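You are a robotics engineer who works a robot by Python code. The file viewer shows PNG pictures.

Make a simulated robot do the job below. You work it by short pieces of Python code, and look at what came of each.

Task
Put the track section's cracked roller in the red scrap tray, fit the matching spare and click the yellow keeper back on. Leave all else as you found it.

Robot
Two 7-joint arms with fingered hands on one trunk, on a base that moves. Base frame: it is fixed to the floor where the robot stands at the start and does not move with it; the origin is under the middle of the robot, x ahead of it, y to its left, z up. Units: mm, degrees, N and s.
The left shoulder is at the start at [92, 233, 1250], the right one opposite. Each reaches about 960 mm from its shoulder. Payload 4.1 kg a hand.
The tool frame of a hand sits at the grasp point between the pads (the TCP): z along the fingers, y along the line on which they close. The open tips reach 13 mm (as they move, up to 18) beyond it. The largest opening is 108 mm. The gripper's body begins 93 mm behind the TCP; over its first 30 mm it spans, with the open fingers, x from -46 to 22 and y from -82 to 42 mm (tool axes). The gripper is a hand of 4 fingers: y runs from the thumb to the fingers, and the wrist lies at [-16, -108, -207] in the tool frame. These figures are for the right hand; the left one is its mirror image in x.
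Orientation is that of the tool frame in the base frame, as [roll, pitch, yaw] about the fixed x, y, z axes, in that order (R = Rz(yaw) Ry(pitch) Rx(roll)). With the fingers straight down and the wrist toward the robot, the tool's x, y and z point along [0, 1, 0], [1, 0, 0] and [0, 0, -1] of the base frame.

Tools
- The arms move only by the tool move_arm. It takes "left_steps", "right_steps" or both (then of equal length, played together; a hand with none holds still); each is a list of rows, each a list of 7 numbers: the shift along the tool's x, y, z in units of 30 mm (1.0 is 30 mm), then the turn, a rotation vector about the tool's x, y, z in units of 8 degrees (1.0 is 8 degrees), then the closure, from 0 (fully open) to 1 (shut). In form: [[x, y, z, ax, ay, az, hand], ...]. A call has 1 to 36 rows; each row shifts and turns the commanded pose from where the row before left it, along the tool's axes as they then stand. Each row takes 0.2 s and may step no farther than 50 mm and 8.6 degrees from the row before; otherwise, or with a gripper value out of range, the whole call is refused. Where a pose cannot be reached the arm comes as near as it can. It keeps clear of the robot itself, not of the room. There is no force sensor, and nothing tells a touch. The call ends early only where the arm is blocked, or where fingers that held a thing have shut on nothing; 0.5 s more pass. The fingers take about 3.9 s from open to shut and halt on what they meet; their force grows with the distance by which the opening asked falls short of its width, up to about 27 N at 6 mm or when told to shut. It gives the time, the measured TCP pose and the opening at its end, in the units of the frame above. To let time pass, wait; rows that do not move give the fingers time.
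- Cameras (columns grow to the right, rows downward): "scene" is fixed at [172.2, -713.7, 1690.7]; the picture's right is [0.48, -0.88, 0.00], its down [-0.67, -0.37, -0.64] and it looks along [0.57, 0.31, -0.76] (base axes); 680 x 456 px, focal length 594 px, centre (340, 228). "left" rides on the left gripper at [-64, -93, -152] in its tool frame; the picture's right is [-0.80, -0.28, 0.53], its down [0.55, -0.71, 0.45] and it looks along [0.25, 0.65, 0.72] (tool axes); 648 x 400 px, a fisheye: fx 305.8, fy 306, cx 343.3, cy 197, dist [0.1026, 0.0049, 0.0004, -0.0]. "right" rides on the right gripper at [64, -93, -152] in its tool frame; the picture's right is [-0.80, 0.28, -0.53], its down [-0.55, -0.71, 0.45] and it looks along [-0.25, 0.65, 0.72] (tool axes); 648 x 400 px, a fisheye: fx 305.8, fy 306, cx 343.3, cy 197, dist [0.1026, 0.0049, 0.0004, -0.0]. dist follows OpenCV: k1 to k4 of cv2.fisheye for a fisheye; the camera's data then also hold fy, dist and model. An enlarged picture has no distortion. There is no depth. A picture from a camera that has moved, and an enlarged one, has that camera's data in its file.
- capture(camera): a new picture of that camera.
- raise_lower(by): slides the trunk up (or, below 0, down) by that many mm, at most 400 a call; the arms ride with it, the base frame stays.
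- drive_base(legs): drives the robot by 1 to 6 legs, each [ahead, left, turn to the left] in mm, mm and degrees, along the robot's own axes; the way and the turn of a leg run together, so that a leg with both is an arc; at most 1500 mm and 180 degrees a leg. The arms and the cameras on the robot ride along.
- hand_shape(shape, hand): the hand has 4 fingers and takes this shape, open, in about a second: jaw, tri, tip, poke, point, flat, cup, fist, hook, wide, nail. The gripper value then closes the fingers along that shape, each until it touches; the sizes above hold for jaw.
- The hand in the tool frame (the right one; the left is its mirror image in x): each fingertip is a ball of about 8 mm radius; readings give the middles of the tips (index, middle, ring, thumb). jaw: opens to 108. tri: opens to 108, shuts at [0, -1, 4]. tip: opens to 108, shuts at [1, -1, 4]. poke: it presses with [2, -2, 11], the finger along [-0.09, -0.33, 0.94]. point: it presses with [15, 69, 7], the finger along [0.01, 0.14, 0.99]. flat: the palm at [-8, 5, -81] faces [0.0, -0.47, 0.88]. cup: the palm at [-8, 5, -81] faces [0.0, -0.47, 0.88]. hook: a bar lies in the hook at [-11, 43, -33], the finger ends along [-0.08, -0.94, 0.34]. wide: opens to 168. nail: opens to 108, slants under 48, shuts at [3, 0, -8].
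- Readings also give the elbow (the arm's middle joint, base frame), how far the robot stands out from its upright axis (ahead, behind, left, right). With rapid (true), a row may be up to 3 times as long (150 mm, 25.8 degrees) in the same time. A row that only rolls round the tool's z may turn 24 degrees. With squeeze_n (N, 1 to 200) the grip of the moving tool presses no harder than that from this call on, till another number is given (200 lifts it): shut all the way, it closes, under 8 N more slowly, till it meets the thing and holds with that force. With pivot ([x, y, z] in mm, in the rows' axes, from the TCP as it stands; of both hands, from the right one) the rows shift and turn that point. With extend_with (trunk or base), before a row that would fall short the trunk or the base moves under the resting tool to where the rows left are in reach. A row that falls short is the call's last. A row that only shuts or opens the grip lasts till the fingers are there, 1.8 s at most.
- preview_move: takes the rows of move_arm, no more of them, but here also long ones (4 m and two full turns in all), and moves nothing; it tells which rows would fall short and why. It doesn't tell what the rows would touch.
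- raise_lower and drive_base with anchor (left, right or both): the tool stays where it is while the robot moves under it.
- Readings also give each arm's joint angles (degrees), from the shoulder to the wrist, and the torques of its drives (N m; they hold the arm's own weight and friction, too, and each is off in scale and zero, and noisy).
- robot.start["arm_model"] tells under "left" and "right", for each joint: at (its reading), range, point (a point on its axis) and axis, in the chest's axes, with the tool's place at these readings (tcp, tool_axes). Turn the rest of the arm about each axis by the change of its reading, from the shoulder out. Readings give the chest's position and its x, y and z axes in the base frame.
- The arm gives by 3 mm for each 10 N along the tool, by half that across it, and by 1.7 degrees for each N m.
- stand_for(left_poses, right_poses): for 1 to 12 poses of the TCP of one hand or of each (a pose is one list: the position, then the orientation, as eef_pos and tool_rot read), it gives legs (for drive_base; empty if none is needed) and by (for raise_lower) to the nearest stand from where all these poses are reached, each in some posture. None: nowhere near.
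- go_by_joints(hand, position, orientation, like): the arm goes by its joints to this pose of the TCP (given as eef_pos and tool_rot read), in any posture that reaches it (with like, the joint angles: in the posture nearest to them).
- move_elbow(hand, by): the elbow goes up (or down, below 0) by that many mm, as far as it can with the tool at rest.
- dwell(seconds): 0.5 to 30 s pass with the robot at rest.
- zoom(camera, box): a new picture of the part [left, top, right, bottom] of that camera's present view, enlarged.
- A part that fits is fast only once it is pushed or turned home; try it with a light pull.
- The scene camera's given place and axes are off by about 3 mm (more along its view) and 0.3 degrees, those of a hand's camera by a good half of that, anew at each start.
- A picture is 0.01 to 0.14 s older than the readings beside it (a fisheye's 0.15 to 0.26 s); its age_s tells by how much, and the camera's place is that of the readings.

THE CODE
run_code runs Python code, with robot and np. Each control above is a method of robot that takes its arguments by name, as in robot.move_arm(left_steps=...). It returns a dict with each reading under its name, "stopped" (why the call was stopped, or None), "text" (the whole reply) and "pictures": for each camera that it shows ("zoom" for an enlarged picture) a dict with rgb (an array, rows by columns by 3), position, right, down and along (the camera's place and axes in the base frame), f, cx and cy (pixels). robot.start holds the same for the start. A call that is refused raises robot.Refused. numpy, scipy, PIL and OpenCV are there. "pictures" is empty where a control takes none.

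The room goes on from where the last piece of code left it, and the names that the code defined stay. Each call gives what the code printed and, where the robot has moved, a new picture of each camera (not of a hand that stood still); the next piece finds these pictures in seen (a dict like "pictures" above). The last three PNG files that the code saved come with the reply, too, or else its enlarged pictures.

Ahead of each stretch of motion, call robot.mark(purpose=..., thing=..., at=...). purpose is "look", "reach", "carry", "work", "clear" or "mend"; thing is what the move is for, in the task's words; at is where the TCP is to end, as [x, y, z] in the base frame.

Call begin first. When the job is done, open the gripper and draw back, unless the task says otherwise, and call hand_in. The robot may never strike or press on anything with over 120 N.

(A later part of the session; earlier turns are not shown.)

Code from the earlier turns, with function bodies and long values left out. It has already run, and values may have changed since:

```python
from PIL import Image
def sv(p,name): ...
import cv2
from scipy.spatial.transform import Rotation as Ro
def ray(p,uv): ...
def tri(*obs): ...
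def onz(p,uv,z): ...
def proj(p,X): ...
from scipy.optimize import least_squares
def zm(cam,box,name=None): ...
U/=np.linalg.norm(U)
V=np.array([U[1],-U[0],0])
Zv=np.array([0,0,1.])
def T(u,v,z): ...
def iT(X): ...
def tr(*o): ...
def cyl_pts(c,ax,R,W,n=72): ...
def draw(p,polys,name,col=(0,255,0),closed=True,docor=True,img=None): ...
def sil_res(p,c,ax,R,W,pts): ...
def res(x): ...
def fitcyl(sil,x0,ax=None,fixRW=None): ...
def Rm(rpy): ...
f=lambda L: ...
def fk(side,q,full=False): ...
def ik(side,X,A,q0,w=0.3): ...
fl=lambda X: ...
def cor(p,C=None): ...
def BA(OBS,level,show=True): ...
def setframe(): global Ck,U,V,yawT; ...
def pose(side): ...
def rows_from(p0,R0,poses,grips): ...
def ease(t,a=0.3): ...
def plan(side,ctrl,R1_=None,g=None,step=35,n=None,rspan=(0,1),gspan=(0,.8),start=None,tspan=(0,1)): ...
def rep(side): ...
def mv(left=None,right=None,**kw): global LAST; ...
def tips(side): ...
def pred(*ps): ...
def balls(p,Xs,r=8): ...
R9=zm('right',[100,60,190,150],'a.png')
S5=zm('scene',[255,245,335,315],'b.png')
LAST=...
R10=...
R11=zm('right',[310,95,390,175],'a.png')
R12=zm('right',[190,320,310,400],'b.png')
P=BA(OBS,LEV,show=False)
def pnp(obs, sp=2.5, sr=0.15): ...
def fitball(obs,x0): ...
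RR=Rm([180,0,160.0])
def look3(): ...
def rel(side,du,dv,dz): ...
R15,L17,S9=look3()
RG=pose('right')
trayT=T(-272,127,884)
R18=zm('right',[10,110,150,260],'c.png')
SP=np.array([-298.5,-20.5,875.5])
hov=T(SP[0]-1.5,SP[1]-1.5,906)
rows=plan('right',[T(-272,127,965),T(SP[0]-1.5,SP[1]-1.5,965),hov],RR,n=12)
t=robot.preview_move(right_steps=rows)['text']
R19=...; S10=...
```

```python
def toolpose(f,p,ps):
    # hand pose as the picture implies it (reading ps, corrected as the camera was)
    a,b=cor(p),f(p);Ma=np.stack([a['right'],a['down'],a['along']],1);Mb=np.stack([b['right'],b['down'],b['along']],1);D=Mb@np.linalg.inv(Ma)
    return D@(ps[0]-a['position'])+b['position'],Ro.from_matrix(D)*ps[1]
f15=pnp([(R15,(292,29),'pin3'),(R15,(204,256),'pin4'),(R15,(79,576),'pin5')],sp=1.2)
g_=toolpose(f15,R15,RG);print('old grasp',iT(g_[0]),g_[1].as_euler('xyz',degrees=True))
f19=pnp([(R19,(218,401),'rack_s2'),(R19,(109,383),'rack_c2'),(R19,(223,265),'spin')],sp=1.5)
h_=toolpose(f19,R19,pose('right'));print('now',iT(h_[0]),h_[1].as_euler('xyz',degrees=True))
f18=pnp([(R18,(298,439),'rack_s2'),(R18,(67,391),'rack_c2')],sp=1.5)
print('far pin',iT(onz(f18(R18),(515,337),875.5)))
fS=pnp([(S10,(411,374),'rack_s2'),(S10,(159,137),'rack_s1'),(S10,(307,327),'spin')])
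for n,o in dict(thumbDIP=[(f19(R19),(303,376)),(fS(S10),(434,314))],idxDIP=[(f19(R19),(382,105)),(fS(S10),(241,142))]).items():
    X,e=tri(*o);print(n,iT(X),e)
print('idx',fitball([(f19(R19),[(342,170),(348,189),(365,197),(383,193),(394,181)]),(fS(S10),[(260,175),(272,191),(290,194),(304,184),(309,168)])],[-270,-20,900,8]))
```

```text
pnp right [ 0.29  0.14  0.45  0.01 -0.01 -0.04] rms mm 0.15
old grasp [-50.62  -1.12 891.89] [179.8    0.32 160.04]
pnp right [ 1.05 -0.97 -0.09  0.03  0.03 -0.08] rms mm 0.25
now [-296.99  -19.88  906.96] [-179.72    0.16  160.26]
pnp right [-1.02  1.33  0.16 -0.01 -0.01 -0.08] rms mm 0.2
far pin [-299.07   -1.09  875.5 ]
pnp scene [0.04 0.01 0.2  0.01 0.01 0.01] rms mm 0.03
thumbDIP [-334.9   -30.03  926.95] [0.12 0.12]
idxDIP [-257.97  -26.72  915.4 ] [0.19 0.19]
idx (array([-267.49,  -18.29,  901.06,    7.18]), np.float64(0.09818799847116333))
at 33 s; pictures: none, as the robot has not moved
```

```python
tgt=rel('right',-3.0,-0.8,-19)
robot.mark(purpose='reach',thing='matching spare',at=fl(tgt))
r=mv(right=plan('right',[tgt],RR,g=0.65,gspan=(0.4,.8),n=4)+[[0,0,0,0,0,0,1.]],squeeze_n=10)
R20=zm('right',[270,190,400,340],'a.png');pred(R20)
S11=zm('scene',[335,335,425,425],'b.png');SG=pose('right')
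```

```text
right t 35.7 uvz [-300.79  -21.09  889.1 ] rot [-179.9, -0.2, 159.6] gap 23.5 
 tips [[-0.1, 19.3, 4.3], [-8.9, -4.3, -56.2], [-26.2, -8.2, -64.9], [-0.7, -20.3, 2.9]] 
 q [18.8, 101.7, -61.3, 108.7, -35.2, 35.2, 82.4] tau [7.86, 17.14, 7.93, 0.4, 0.85, 0.23, 0.08] elbow [259.6, -765.0, 1289.4] chest [151.3, -149.6, 1229.2]
{'rack_s1': [359.4, 1.6], 'rack_s2': [192.1, 491.0], 'rack_c2': [11.2, 461.2], 'spin': [198.6, 256.9]}
at 36 s; pictures: scene, right, a.png, b.png
```

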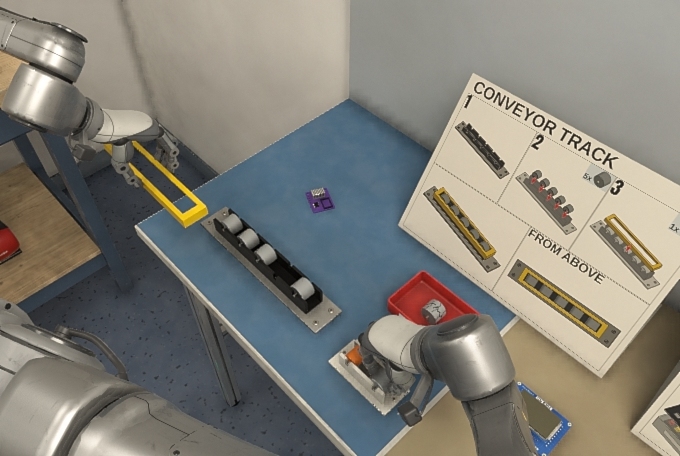

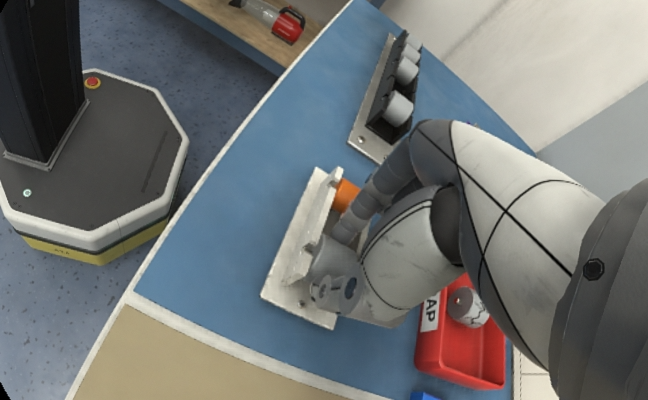

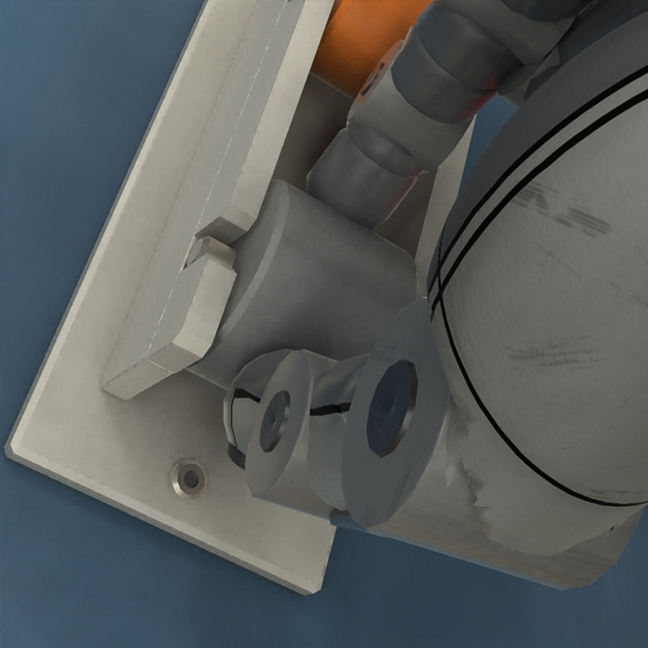

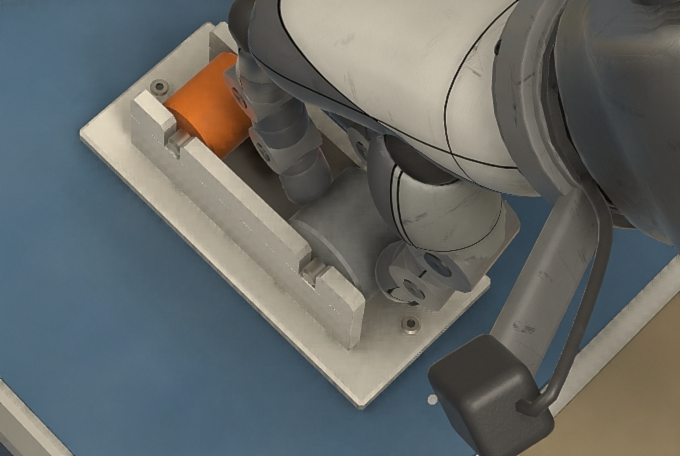

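```python
lift=[[0,0,-d/30,0,0,0,1.] for d in (2,4,7,10)]
p_,R_=pose('right');st=(p_+R_.apply([0,0,-23]),R_)
hov=T(-50.3,-1.2,919)
rows=lift+plan('right',[T(-298,-21,955),T(-54,-1.2,965),hov],RR,n=14,start=st)
t=robot.preview_move(right_steps=rows)['text'];print(len(rows),t);print(np.array([iT(p) for p in plan.pts]).round(0).tolist())
if t.startswith('every'):
    robot.mark(purpose='carry',thing='matching spare',at=fl(T(-50.5,-1.2,892)))
    r=mv(right=rows)
    R21=zm('right',[270,190,400,340],'a.png');L19=zm('left',[535,10,635,110],'b.png');S12=zm('scene',[250,238,320,298],'c.png')
    for p in (R21,L19,S12): print({n:proj(cor(p),P[n])[0].round(0).tolist() for n in ('pin3','pin4','pin5')})
```

```text
18 every row is in reach
right fingertips at the last pose, as now bent (base frame): [[647.0, -327.0, 915.0], [647.0, -352.0, 976.0], [662.0, -362.0, 985.0], [634.0, -364.0, 917.0]]
[[-300.0, -21.0, 916.0], [-297.0, -21.0, 925.0], [-284.0, -20.0, 937.0], [-262.0, -18.0, 948.0], [-234.0, -16.0, 954.0], [-205.0, -13.0, 958.0], [-176.0, -11.0, 960.0], [-147.0, -9.0, 960.0], [-118.0, -6.0, 959.0], [-89.0, -4.0, 954.0], [-67.0, -2.0, 944.0], [-54.0, -1.0, 932.0], [-51.0, -1.0, 922.0], [-50.0, -1.0, 919.0]]
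right t 39.8 uvz [-51.56  -2.59 921.7 ] rot [179.8, 0.1, 160.1] gap 24.3 
 tips [[0.2, 19.1, 4.0], [-8.5, -2.6, -62.9], [-26.8, -4.2, -70.8], [-0.7, -20.3, 2.9]] 
 q [52.2, 74.4, -67.6, 111.6, -81.6, 40.6, 148.1] tau [15.9, 10.21, 9.99, 2.36, 1.2, -0.71, 0.02] elbow [426.0, -715.7, 1203.2] chest [150.9, -149.4, 1231.3]
{'pin3': [228.0, 96.0], 'pin4': [139.0, 312.0], 'pin5': [21.0, 601.0]}
{'pin3': [142.0, 629.0], 'pin4': [352.0, 501.0], 'pin5': [585.0, 359.0]}
{'pin3': [129.0, 179.0], 'pin4': [266.0, 306.0], 'pin5': [409.0, 438.0]}
at 40 s; pictures: scene, right, a.png, b.png, c.png
```

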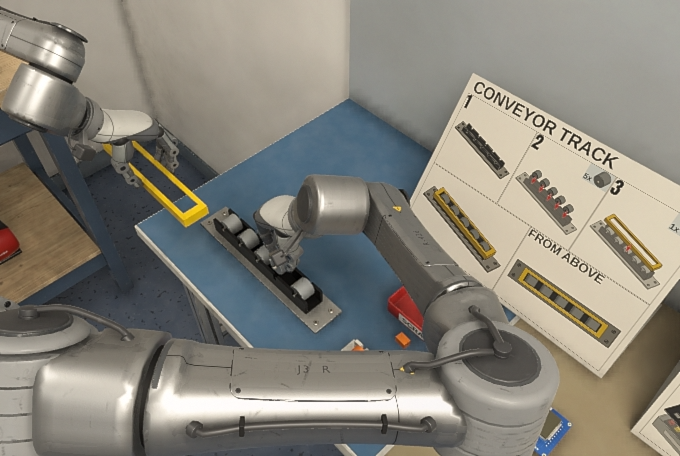

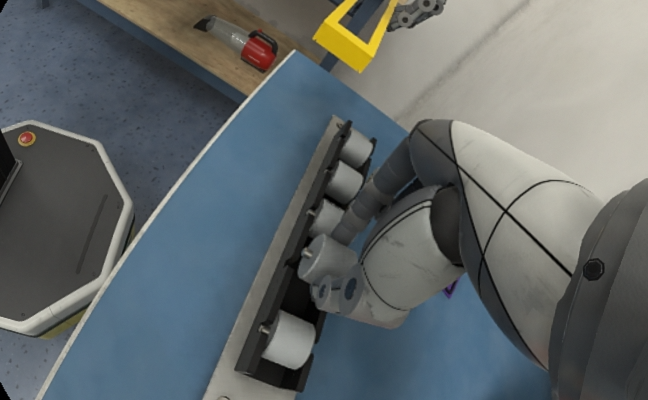

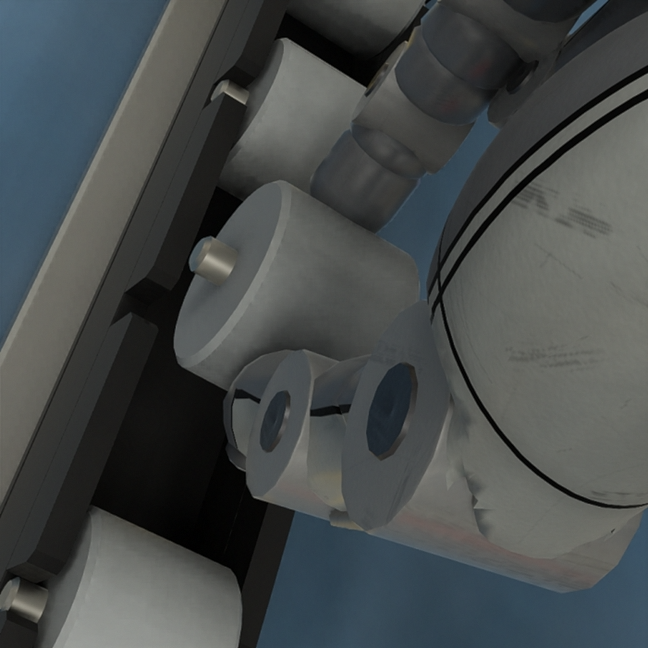

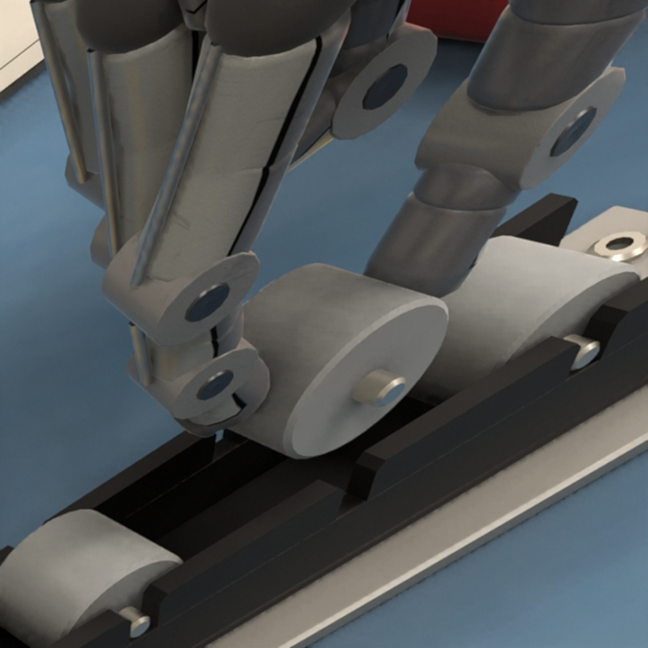

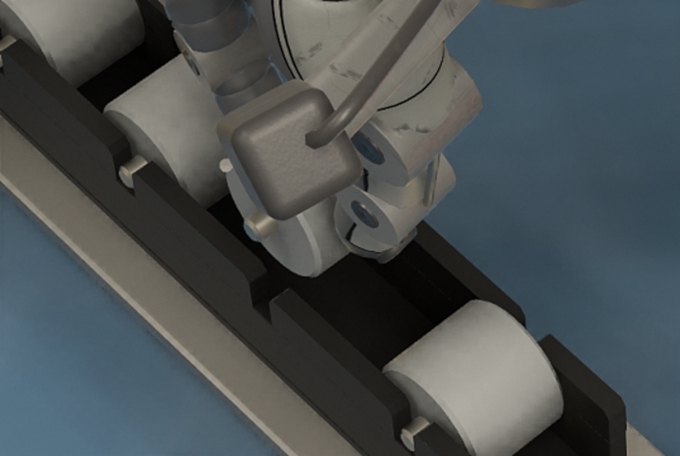

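```python
fR=pnp([(R21,(221,91),'pin3'),(R21,(9,594),'pin5')],sp=1.2)
fL=pnp([(L19,(140,627),'pin3'),(L19,(586,356),'pin5'),(L19,(621,244),'sc_hl')])
fS=pnp([(S12,(125,179),'pin3'),(S12,(407,438),'pin5')])
X,e=tri((fR(R21),(199,255)),(fL(L19),(390,392)),(fS(S12),(251,231)));print(iT(X),e);PIN=iT(X)
# axis from the outline
obs=[(fR(R21),[(174,340),(186,295),(228,222),(255,193),(280,181),(310,197),(400,249),(417,275),(188,369),(215,385)]),(fL(L19),[(320,263),(290,272),(265,288),(360,276),(425,293),(448,320),(435,365),(385,425),(310,459),(260,444)]),(fS(S12),[(310,277),(335,264),(280,260)])]
def res(x):
    ax=V+x[3]*U+x[4]*Zv;c=T(*x[:3]);r=[]
    for q,pts in obs:
        a,b=cyl_pts(c,ax,15.95,23.4,180);a2,b2=cyl_pts(c,ax,15,25.4,180);h=cv2.convexHull(proj(q,np.r_[a,b,a2,b2]).astype(np.float32));s_=np.linalg.norm(c-q['position'])/q['f']
        r+=[cv2.pointPolygonTest(h,(float(u),float(v)),True)*s_ for u,v in pts]
    return np.array(r)
hs=np.array([.05,.05,.05,.003,.003])
s=least_squares(res,[-48,-1,909,0,0],jac=lambda x:np.stack([(res(x+e*hs)-res(x-e*hs))/(2*hs@e) for e in np.eye(5)],1));print(s.x[:3],np.degrees(s.x[3:]),s.fun.std())
```

```text
pnp right [ 1.26  0.91  0.41 -0.03  0.03 -0.09] rms mm 0.13
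pnp left [ 1.    0.5   1.89  0.1   0.13 -0.04] rms mm 0.21
pnp scene [-0.07  0.11  0.66 -0.    0.04  0.05] rms mm 0.13
[-49.15 -18.51 907.75] [0.33 0.36 0.2 ]
[-49.28  -0.92 907.71] [-1.69 -1.92] 0.5297432382306059
at 40 s; pictures: none, as the robot has not moved
```

```python
tgt=rel('right',1.0,0.5,-29.5)
robot.mark(purpose='carry',thing='matching spare',at=fl(tgt))
r=mv(right=plan('right',[rel('right',1.0,0.5,-4),tgt],None,n=7))
R22,L20,S13=look3()
```

```text
right t 41.7 uvz [-49.82   0.64 895.3 ] rot [179.6, 0.4, 160.1] gap 26.9 
 tips [[0.2, 19.1, 4.0], [-8.5, -2.6, -62.9], [-26.8, -4.2, -70.8], [-1.0, -23.2, 2.8]] 
 q [50.3, 72.4, -68.4, 109.4, -83.1, 38.8, 146.6] tau [10.63, 8.58, 5.01, 3.42, 0.38, 0.4, 0.17] elbow [427.0, -714.6, 1187.6] chest [151.8, -148.6, 1230.0]
{'pin3': [276.0, 36.0], 'pin4': [186.0, 265.0], 'pin5': [61.0, 583.0]}
{'pin3': [113.0, 586.0], 'pin4': [351.0, 441.0], 'pin5': [614.0, 281.0]}
{'pin3': [129.0, 179.0], 'pin4': [266.0, 306.0], 'pin5': [409.0, 438.0]}
at 42 s; pictures: scene, right, a.png, b.png, c.png
```

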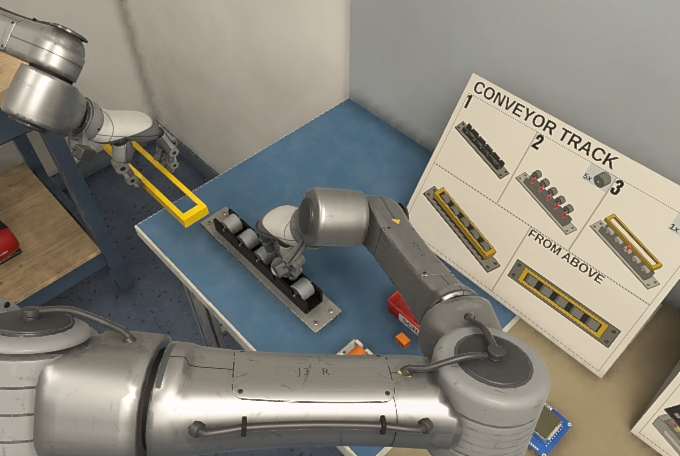

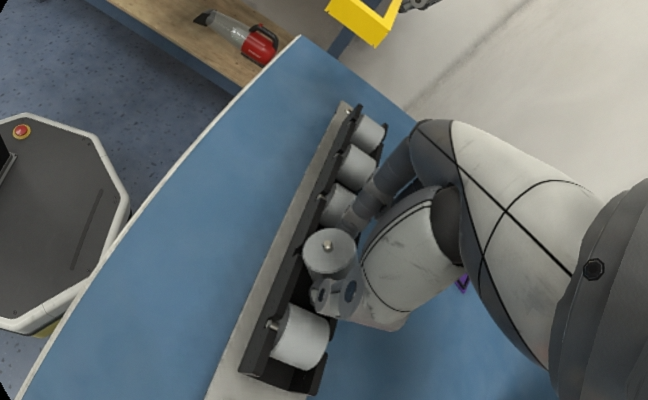

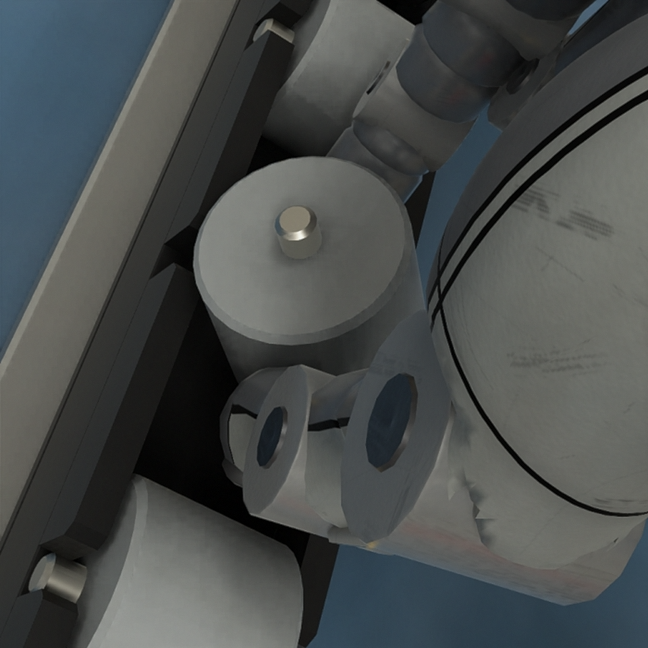

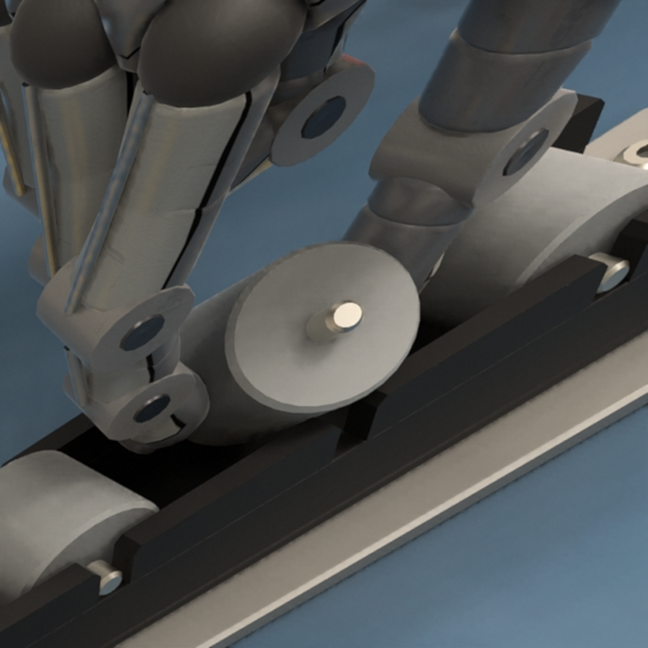

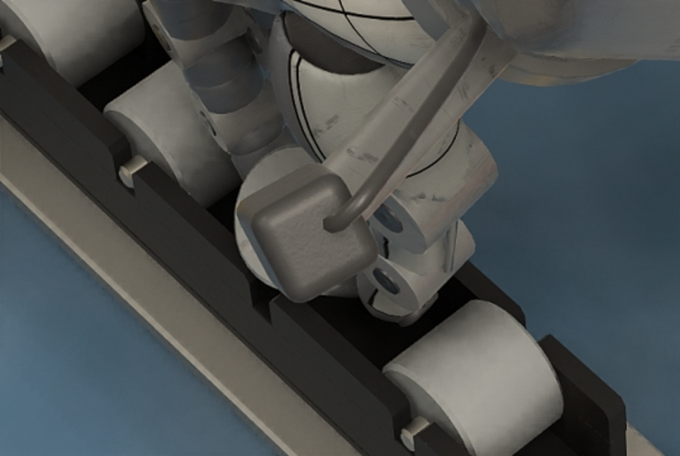

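```python
fR=pnp([(R22,(264,33),'pin3'),(R22,(41,573),'pin5')],sp=1.2)
fL=pnp([(L20,(110,582),'pin3'),(L20,(613,276),'pin5')])
fS=pnp([(S13,(125,179),'pin3'),(S13,(407,438),'pin5')])
X,e=tri((fR(R22),(294,219)),(fL(L20),(347,316)));print('pin',iT(X),e)
def rollerpts(x):
    az,el=np.radians(x[3]),np.radians(x[4]);ax=np.cos(el)*(np.cos(az)*V+np.sin(az)*U)+np.sin(el)*Zv;c=T(*x[:3])
    return c,ax
def fitroller(obs,pins,x0,W=26.):
    def res(x):
        c,ax=rollerpts(x);r=[];Wd=x[5] if len(x)>5 else W
        for q,pts in obs:
            a,b=cyl_pts(c,ax,15.95,Wd-2,180);a2,b2=cyl_pts(c,ax,15,Wd,180);h=cv2.convexHull(proj(q,np.r_[a,b,a2,b2]).astype(np.float32));s_=np.linalg.norm(c-q['position'])/q['f']
            r+=[cv2.pointPolygonTest(h,(float(u),float(v)),True)*s_ for u,v in pts]
        for q,uv in pins: r+=list(2*(proj(q,c-ax*18.2)[0]-uv)*np.linalg.norm(c-q['position'])/q['f'])
        return np.array(r)
    n=len(x0);hs=np.array([.05,.05,.05,.2,.2,.05])[:n]
    s=least_squares(res,x0,jac=lambda x:np.stack([(res(x+e*hs)-res(x-e*hs))/(2*hs@e) for e in np.eye(n)],1));print('roller',s.x,s.fun.std());return s.x
xr=fitroller([(fR(R22),[(194,255),(212,204),(260,169),(320,157),(375,173),(405,205),(420,280),(203,300),(232,370)]),(fL(L20),[(330,241),(385,253),(420,305),(403,358),(350,403),(260,438),(230,446),(200,304),(260,269)]),(fS(S13),[(234,215),(245,178),(285,147),(248,265)])],[(fR(R22),(294,219)),(fL(L20),(347,316))],[-48,0,885,0,-45,26])
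c,ax=rollerpts(xr);print('far pin end',iT(c+ax*18.2));print([iT(t) for t in tips('right')])
for n,o in dict(thumbDIP=[(fL(L20),(527,153)),(fR(R22),(270,438)),(fS(S13),(386,281))],idxDIP=[(fL(L20),(152,408)),(fR(R22),(378,78)),(fS(S13),(211,125))]).items():
    X,e=tri(*o);print(n,iT(X),e)
# walls, from the pictures of the open end
f12=pnp([(R10,(356,165),'pin3'),(R10,(270,349),'pin4'),(R10,(157,594),'pin5'),(R11,(335,289),'sc_lh'),(R12,(186,571),'sc_ll')])
f9=pnp([(R9,(142,236),'pin4'),(R9,(283,385),'pin5'),(R9,(431,590),'sc_ll'),(R9,(554,542),'sc_hl')])
f5=pnp([(S5,(93,108),'pin3'),(S5,(210,217),'pin4'),(S5,(332,331),'pin5'),(S5,(576,422),'sc_hl')])
for n,o in dict(near_out=[(f12(R12),(333,366)),(f9(R9),(365,461)),(f5(S5),(406,388))],near_in=[(f12(R12),(365,380)),(f9(R9),(385,455)),(f5(S5),(421,377))],far_in=[(f12(R12),(565,467)),(f9(R9),(494,421)),(f5(S5),(505,315))],far_out=[(f12(R12),(601,484)),(f9(R9),(513,415)),(f5(S5),(520,304))]).items():
    X,e=tri(*o);print(n,iT(X),e)
def bright(p,name,g=0.5): Image.fromarray((255*(p['rgb']/255.)**g).astype(np.uint8)).save(name)
bright(R12,'a.png');bright(R9,'b.png');bright(S5,'c.png')
```

```text
pnp right [ 2.25  0.78 -0.62  0.01  0.05 -0.12] rms mm 0.21
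pnp left [ 1.45  0.47  0.78 -0.04 -0.01 -0.04] rms mm 0.07
pnp scene [-0.07  0.11  0.66 -0.    0.04  0.05] rms mm 0.13
pin [-48.05 -11.29 905.86] [0.04 0.04]
roller [-48.14   0.84 892.25  -0.27 -48.46  25.09] 0.22790272345071305
far pin end [-48.19  12.91 878.63]
[array([-30.7 ,   1.28, 891.43]), array([-53.2 ,   8.56, 958.24]), array([-55.63,  26.72, 966.25]), array([-73.02,   0.67, 892.35])]
thumbDIP [-81.    -7.61 912.45] [0.69 0.41 0.76]
idxDIP [-17.79  -4.97 904.92] [0.77 0.65 0.96]
pnp right [-0.1  -0.69 -0.22 -0.07 -0.05  0.02] rms mm 0.16
pnp right [-2.2  -0.12  0.52 -0.05 -0.03  0.05] rms mm 0.08
pnp scene [ 0.18 -0.01  0.95 -0.    0.    0.04] rms mm 0.15
near_out [-124.92  -18.05  884.14] [0.13 0.41 0.5 ]
near_in [-124.96  -13.43  884.04] [0.28 0.38 0.54]
far_in [-124.58   14.91  882.63] [0.09 0.13 0.15]
far_out [-124.69   20.03  882.73] [0.31 0.13 0.25]
at 42 s; pictures: a.png, b.png, c.png
```

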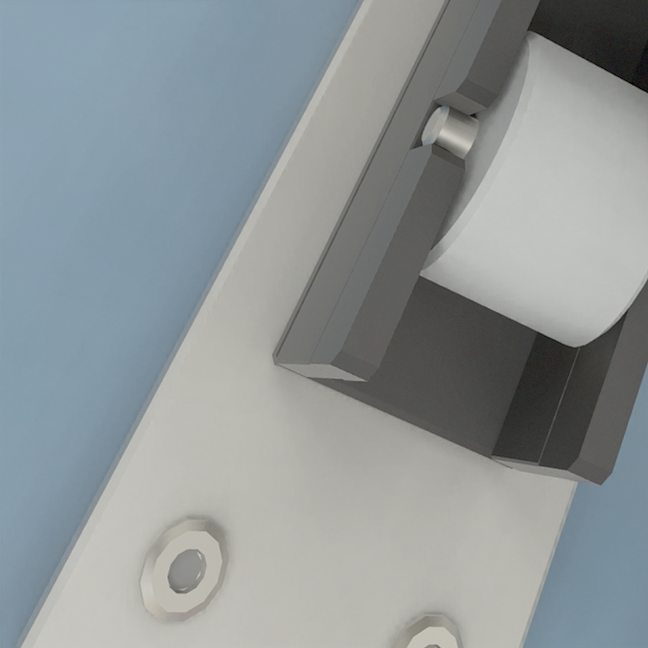

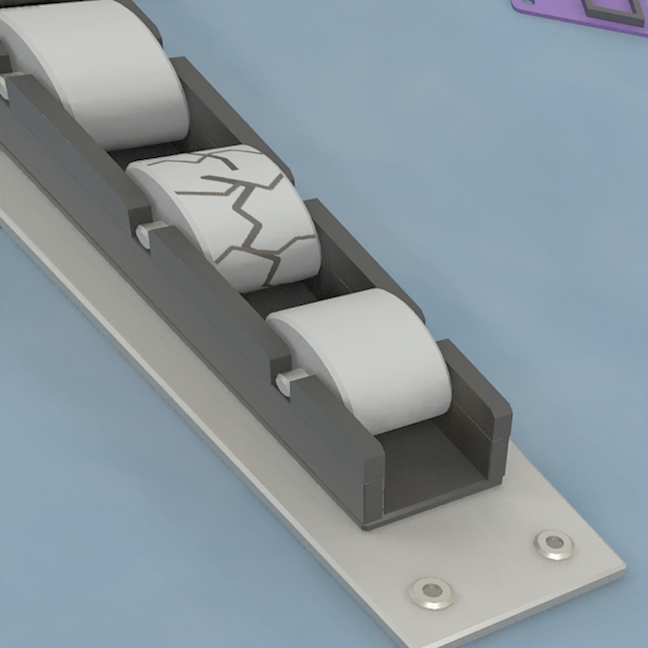

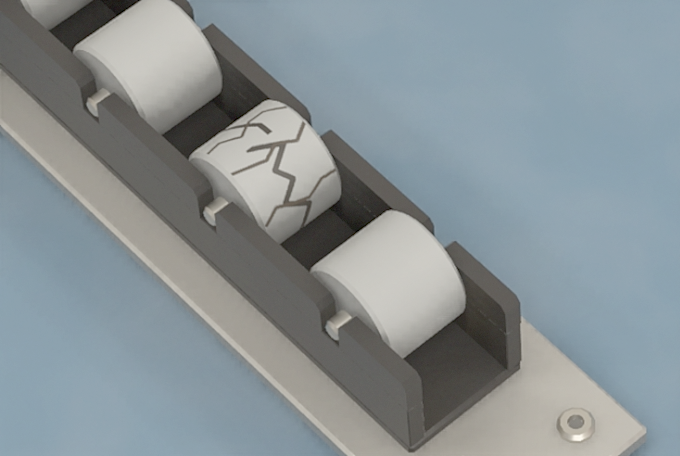

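```python
p_,R_=pose('right')
c0=T(*xr[:3])
def pivot_rows(side,c,rotv,shift,n,g,lead=0.35,rs=(0,1)):
    p0,R0=pose(side);ps_=[]
    for t in np.arange(1,n+1)/n:
        Q=Ro.from_rotvec(np.radians(rotv)*float(ease((t-rs[0])/(rs[1]-rs[0]))));ps_.append((c+Q.apply(p0-c)+shift*float(ease(t/lead)),Q*R0))
    pivot_rows.poses=ps_
    return rows_from(p0,R0,ps_,[g]*n)
axr=np.cross(V,Zv)
print(Ro.from_rotvec(np.radians(48.5)*axr).apply(ax),V)
rows=pivot_rows('right',c0,48.5*axr,np.array([0,0,20.]),13,1.,lead=.3,rs=(.2,1))
print(robot.preview_move(right_steps=rows)['text'])
cpos=np.array(LAST['chest position']);cax=np.array(LAST['chest axes']).T
q=np.array(LAST['right_joint angles'])
for p1,R1_ in pivot_rows.poses[2::2]:
    q,e=ik('right',cax.T@(p1-cpos),cax.T@R1_.as_matrix(),q,w=0.02);pts=fk('right',q,True)[2]
    print(q.round(0),round(e,1),'elbow',(cax@pts[3]+cpos).round(0),'wrist',iT(cax@pts[5]+cpos).round(0),'cam',iT(p1+R1_.apply([64,-93,-152])).round(0))
```

```text
[ 0.95 -0.3   0.  ] [ 0.95 -0.3   0.  ]
every row is in reach
right fingertips at the last pose, as now bent (base frame): [[647.0, -327.0, 907.0], [598.0, -335.0, 957.0], [603.0, -338.0, 976.0], [634.0, -366.0, 907.0]]
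[ 53.  74. -69. 110. -81.  39. 147.] 0.0 elbow [ 430. -713. 1201.] wrist [-160.   10. 1119.] cam [-141.  -69. 1063.]
[ 53.  75. -68. 114. -91.  37. 153.] 0.0 elbow [ 425. -716. 1206.] wrist [-160.  -12. 1122.] cam [-141.  -84. 1058.]
[  39.   72.  -50.  123. -114.   44.  163.] 0.0 elbow [ 398. -722. 1159.] wrist [-160.  -58. 1114.] cam [-141. -115. 1035.]
[  20.   62.  -28.  130. -132.   55.  157.] 0.0 elbow [ 348. -707. 1061.] wrist [-160. -103. 1095.] cam [-141. -140. 1006.]
[   5.   47.  -14.  135. -143.   59.  141.] 0.0 elbow [ 282. -661.  969.] wrist [-160. -138. 1069.] cam [-141. -156.  974.]
[  -1.   37.   -7.  135. -145.   61.  127.] 0.0 elbow [ 243. -612.  921.] wrist [-160. -150. 1058.] cam [-141. -160.  962.]
at 42 s; pictures: scene
```

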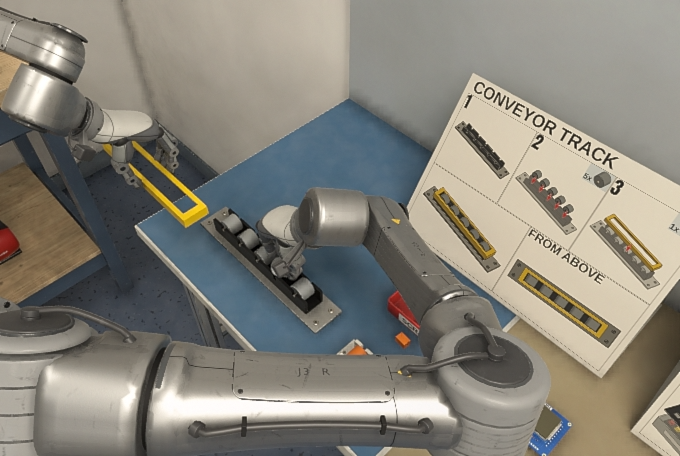

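```python
rows=pivot_rows('right',c0,48.5*axr,np.array([0,0,22.])+1.5*V,15,1.,lead=.3,rs=(.2,1))
t=robot.preview_move(right_steps=rows)['text'];print(t)
if t.startswith('every'):
    robot.mark(purpose='mend',thing='matching spare',at=fl(pivot_rows.poses[-1][0]))
    r=mv(right=rows)
    R23=zm('right',[240,150,420,390],'a.png');L21=zm('left',[535,10,635,110],'b.png');S14=zm('scene',[250,238,320,298],'c.png')
    for p in (R23,L21,S14): print({n:proj(cor(p),P[n])[0].round(0).tolist() for n in ('pin3','pin4','pin5')})
```

```text
every row is in reach
right fingertips at the last pose, as now bent (base frame): [[649.0, -327.0, 909.0], [599.0, -335.0, 960.0], [604.0, -339.0, 978.0], [635.0, -367.0, 910.0]]
right t 45.2 uvz [-51.83  -1.77 911.6 ] rot [177.1, 48.8, 159.2] gap 25.2 
 tips [[-0.3, 19.5, 3.3], [-8.5, -2.6, -62.9], [-26.8, -4.2, -70.8], [-2.0, -22.2, 2.8]] 
 q [15.1, 61.4, -30.9, 138.5, -156.3, 52.8, 163.3] tau [9.68, 9.54, 7.88, 5.38, 0.24, -0.66, 0.05] elbow [324.5, -712.4, 1051.5] chest [151.4, -148.5, 1228.9]
{'pin3': [268.0, 73.0], 'pin4': [204.0, 208.0], 'pin5': [114.0, 397.0]}
{'pin3': [142.0, 629.0], 'pin4': [352.0, 501.0], 'pin5': [585.0, 359.0]}
{'pin3': [129.0, 179.0], 'pin4': [266.0, 306.0], 'pin5': [409.0, 438.0]}
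at 45 s; pictures: scene, right, a.png, b.png, c.png
```

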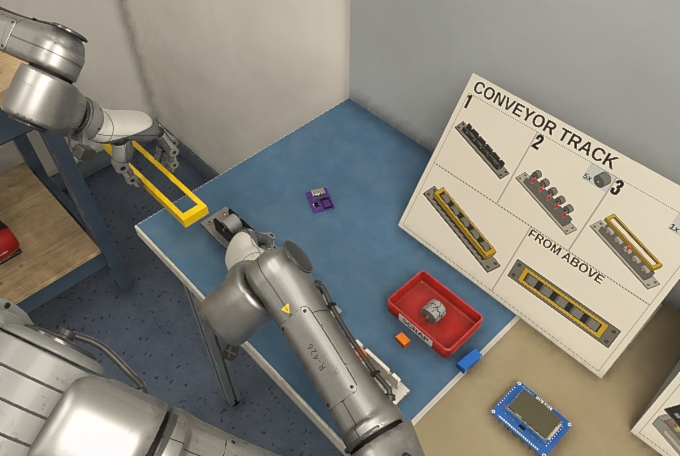

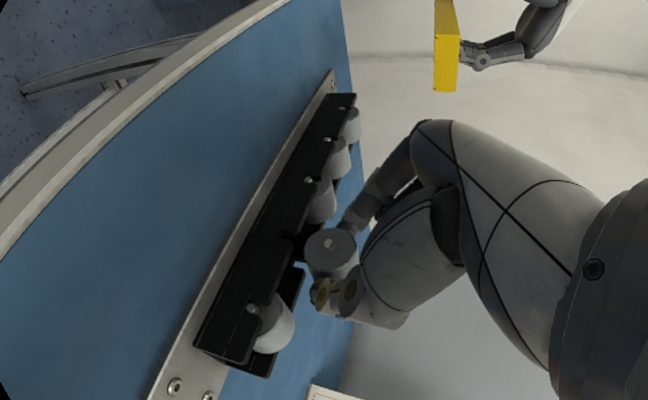

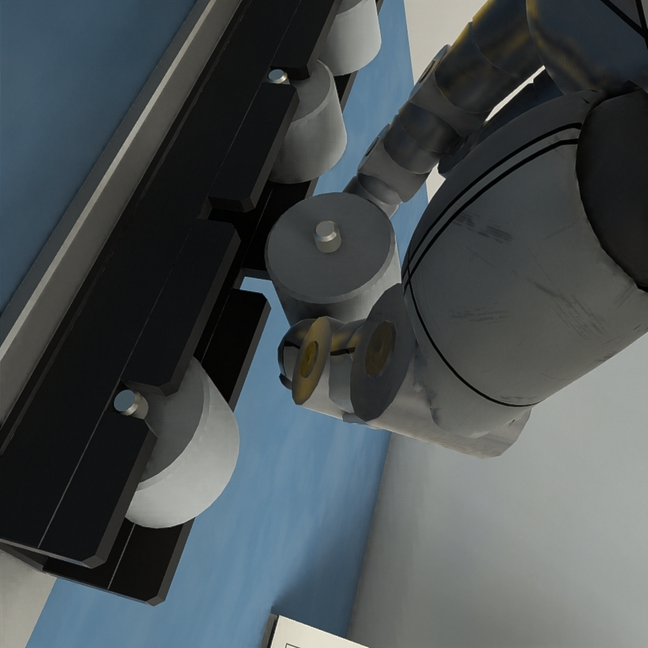

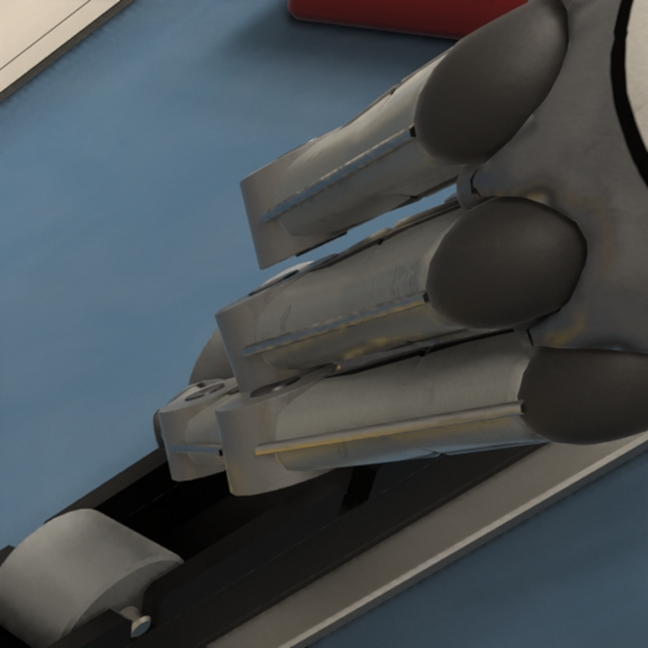

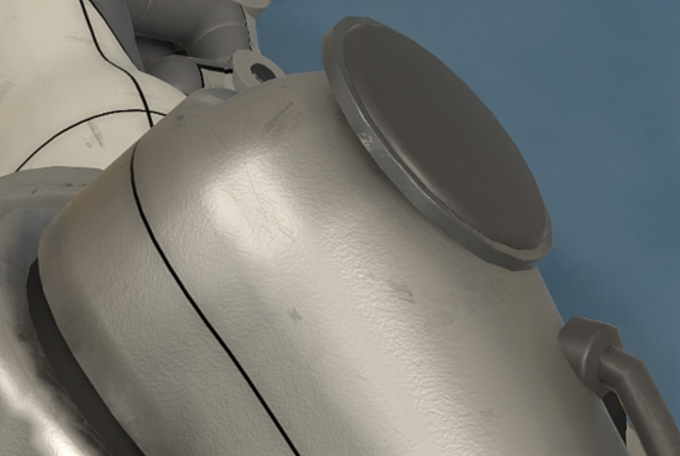

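```python
R24=zm('right',[280,165,375,300]);bright(R24,'a.png',.6)
R25=zm('right',[160,290,290,400]);bright(R25,'b.png',.6)
R26=zm('right',[300,70,370,190]);bright(R26,'c.png',.6)
pred(R24,R25,R26)
```

```text
{'crack': [204.0, 459.4], 'pin3': [219.9, 65.1], 'pin4': [97.0, 324.1]}
{'in_ll': [481.1, 297.6], 'in_hl': [557.7, 359.2], 'bot_ll': [265.1, 368.4], 'sc_ll': [73.0, 529.4], 'sc_hl': [235.3, 569.1], 'pin5': [467.1, 107.3]}
{'in_lh': [437.5, 168.6], 'in_hh': [452.2, 305.0], 'sc_lh': [309.5, 74.7], 'sc_hh': [334.4, 227.2], 'pin3': [168.8, 589.1]}
at 45 s; pictures: a.png, b.png, c.png
```

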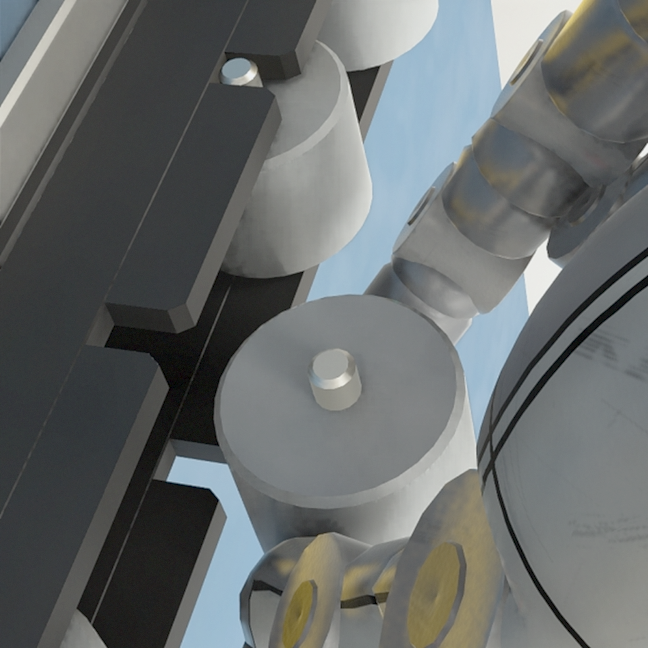

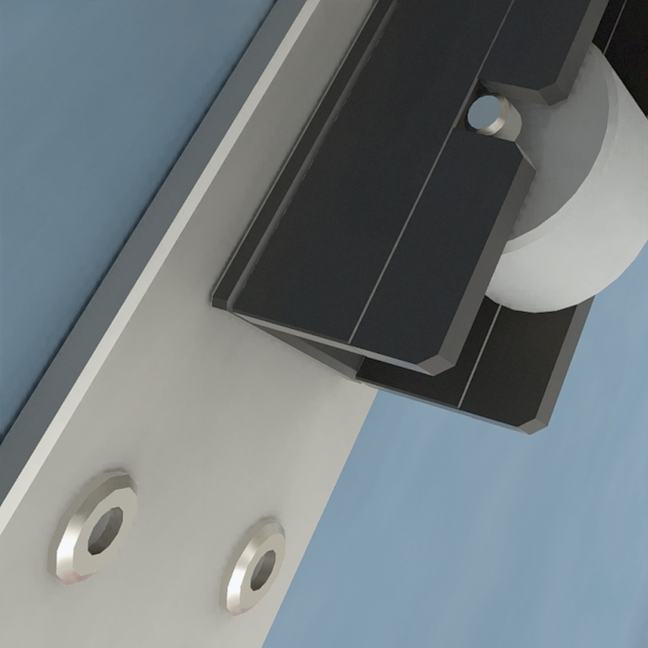

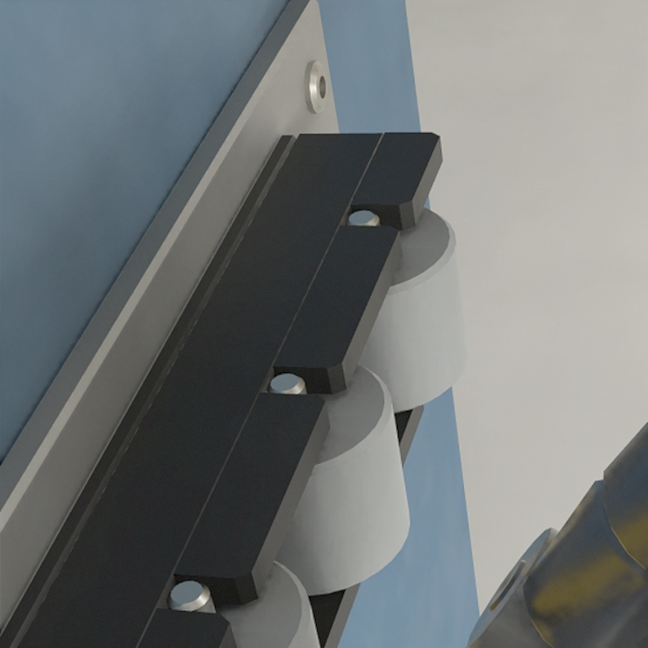

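```python
from scipy.ndimage import map_coordinates,gaussian_filter
f22=fR;fL20=fL
fR=pnp([(R25,(105,531),'sc_ll'),(R25,(263,570),'sc_hl'),(R25,(483,112),'pin5'),(R24,(237,69),'pin3'),(R26,(322,87),'sc_lh')],sp=2)
def axes(q): return np.stack([q['right'],q['down'],q['along']],1)
def carry(qa,qb,X): return (axes(qb)@np.linalg.inv(axes(qa))@(X-qa['position']))+qb['position']
c,ax=rollerpts(xr);qa,qb=f22(R22),fR(R24)
c2=carry(qa,qb,c);ax2=carry(qa,qb,c+ax)-c2;print('rigid',iT(c2),ax2@U,ax2@V,ax2[2])
def edgefit(q,c,ax,angs,R=15.95,off=11.5,w=7):
    im=gaussian_filter(q['rgb'].astype(float).mean(2),.8);a,b=cyl_pts(c,ax,R,2*off,180);uv=proj(q,b);m=uv.mean(0);out=[]
    for i in range(180):
        d=uv[i]-m;an=np.degrees(np.arctan2(d[1],d[0]))%360
        if not any(lo<=an<=hi for lo,hi in angs): continue
        tg=uv[(i+1)%180]-uv[i-1];n=np.array([tg[1],-tg[0]]);n/=np.linalg.norm(n);n*=np.sign(n@d)
        s=np.arange(-w,w,.1);v=map_coordinates(im,[uv[i,1]+s*n[1],uv[i,0]+s*n[0]],order=3);g=np.abs(np.gradient(v));out.append(uv[i]+s[g.argmax()]*n)
    return np.array(out)
def circfit(q,pts,c,ax,R=15.95,off=11.5):
    rs=[ray(q,uv) for uv in pts]
    def res(x):
        f=x-ax*off;return [np.linalg.norm(o+d*((f-o)@ax)/(d@ax)-f)-R for o,d in rs]
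    s=least_squares(res,c,loss='cauchy',f_scale=.1);return s.x,np.median(np.abs(s.fun))
A_=[(150,285)]
e1=edgefit(qa,c,ax,A_);e2=edgefit(qb,c2,ax2,A_,w=9)
a_,m1=circfit(qa,e1,c,ax);b_,m2=circfit(qb,e2,c2,ax2);print(iT(a_),m1,iT(b_),m2,'shift in hand',iT(b_)-iT(carry(qa,qb,a_)))
fL=pnp([(L21,(140,627),'pin3')],sp=1)
x2=fitroller([(qb,[(215,410),(235,354),(290,308),(362,294),(425,315),(458,352),(474,440),(226,460),(260,545)]),(fL(L21),[(189,380),(200,352),(216,330)])],[(qb,(331,363))],list(iT(c2))+[0,0],W=25.1)
for n,uv,v in [('slot near top a',(175,334),-18.3),('slot near top b',(160,367),-18.3),('slot bot a',(105,303),-18.3),('slot bot b',(84,345),-18.3),('far bot a',(170,438),14.6),('far bot b',(152,480),14.6),('far top b',(219,502),14.6)]:
    o,d=ray(qb,uv);X=o+d*((T(0,v,0)-o)@V)/(d@V);print(n,iT(X))
```

```text
pnp right [-1.9  -0.69 -1.51  0.12 -0.13  0.13] rms mm 0.42
rigid [-50.47  -0.88 907.88] -0.0031219676320858713 0.9999538788790662 -0.005436469395021959
[-47.85   0.73 892.1 ] 0.022190683425685975 [-49.36  -0.39 907.98] 0.016347240846746658 shift in hand [0.83 0.44 0.28]
pnp left [ 0.19  0.28 -0.08 -0.02  0.02  0.03] rms mm 0.02
roller [-48.94   0.33 907.83  -1.01  -0.52] 0.1125019163741284
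slot near top a [-47.78 -18.3  886.83]
slot near top b [-52.91 -18.3  886.72]
slot bot a [-44.49 -18.3  875.6 ]
slot bot b [-51.27 -18.3  875.47]
far bot a [-44.41  14.6  875.9 ]
far bot b [-51.53  14.6  875.78]
far top b [-53.18  14.6  886.8 ]
at 45 s; pictures: none, as the robot has not moved
```

```python
ob=[(R25,(105,531),'sc_ll'),(R25,(263,570),'sc_hl'),(R25,(483,112),'pin5'),(R24,(237,69),'pin3'),(R26,(322,87),'sc_lh'),(R26,(285,383),(47.85,-17.9,878.87)),(R26,(362,217),(95.9,-17.9,878.87))]
def onv(q,uv,v):
    o,d=ray(q,uv);return iT(o+d*((T(0,v,0)-o)@V)/(d@V))
for sr in (.3,1):
    fR=pnp(ob,sp=4,sr=sr);qb=fR(R24)
    c2=carry(qa,qb,c);ax2=carry(qa,qb,c+ax)-c2;b_,m2=circfit(qb,e2,c2,ax2);print('rigid',iT(c2),'fit',iT(b_),'slot',(onv(qb,(105,303),-18.3)+onv(qb,(84,345),-18.3))/2)
    x2=fitroller([(qb,[(215,410),(235,354),(290,308),(362,294),(425,315),(458,352),(474,440),(226,460),(260,545)]),(fL(L21),[(189,380),(200,352),(216,330)])],[(qb,(331,363))],list(iT(c2))+[0,0],W=25.1)
    for n,o in dict(near_out=[(f12(R12),(333,366)),(fR(R25),(438,355))],near_in=[(f12(R12),(365,380)),(fR(R25),(451,367))],far_out=[(f12(R12),(601,484)),(fR(R25),(531,434))],far_out2=[(f12(R12),(612,477)),(fR(R25),(547,426))]).items():
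        X,e=tri(*o);print(n,iT(X),e)
```

```text
pnp right [-0.9   0.02 -1.13  0.22 -0.4   0.39] rms mm 0.33
rigid [-50.48  -0.36 907.75] fit [-49.37   0.13 907.84] slot [-48.08 -18.3  875.71]
roller [-49.19   0.48 907.83  -0.98  -0.86] 0.08872984341278814
near_out [-124.54  -18.81  886.92] [0.75 0.75]
near_in [-124.66  -14.57  886.86] [0.59 0.59]
far_out [-124.97   19.42  884.77] [0.09 0.09]
far_out2 [-123.79   19.75  886.44] [0.14 0.14]
pnp right [ 1.42  0.95 -0.72  0.4  -1.02  0.85] rms mm 0.27
rigid [-50.41   0.15 907.66] fit [-49.3    0.63 907.75] slot [-48.09 -18.3  875.9 ]
roller [-49.38   0.57 907.89  -0.93  -1.62] 0.0787161536058362
near_out [-124.55  -18.93  887.36] [0.77 0.77]
near_in [-124.67  -14.68  887.23] [0.61 0.61]
far_out [-124.94   19.53  884.53] [0.08 0.08]
far_out2 [-123.76   19.86  886.21] [0.14 0.14]
at 45 s; pictures: none, as the robot has not moved
```

```python
robot.mark(purpose='mend',thing='matching spare',at=fl(rel('right',1.2,0.2,-18)))
r=mv(right=plan('right',[rel('right',1.2,0.2,-2),rel('right',1.2,0.2,-9)],None,n=4))
R27=zm('right',[280,165,375,300]);bright(R27,'a.png',.6)
R28=zm('right',[160,290,290,400]);bright(R28,'b.png',.6)
L22=zm('left',[535,10,635,110]);bright(L22,'c.png',.7)
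```

```text
right t 46.5 uvz [-49.19  -2.39 902.8 ] rot [177.1, 48.7, 159.2] gap 25.2 
 tips [[-0.3, 19.5, 3.3], [-8.5, -2.6, -62.9], [-26.8, -4.2, -70.8], [-2.0, -22.2, 2.8]] 
 q [10.2, 56.6, -26.3, 136.8, -154.8, 52.7, 155.8] tau [9.25, 8.92, 7.03, 5.98, 0.34, -0.97, 0.16] elbow [304.7, -696.4, 1018.0] chest [151.3, -148.3, 1228.9]
at 46 s; pictures: scene, right, a.png, b.png, c.png
```

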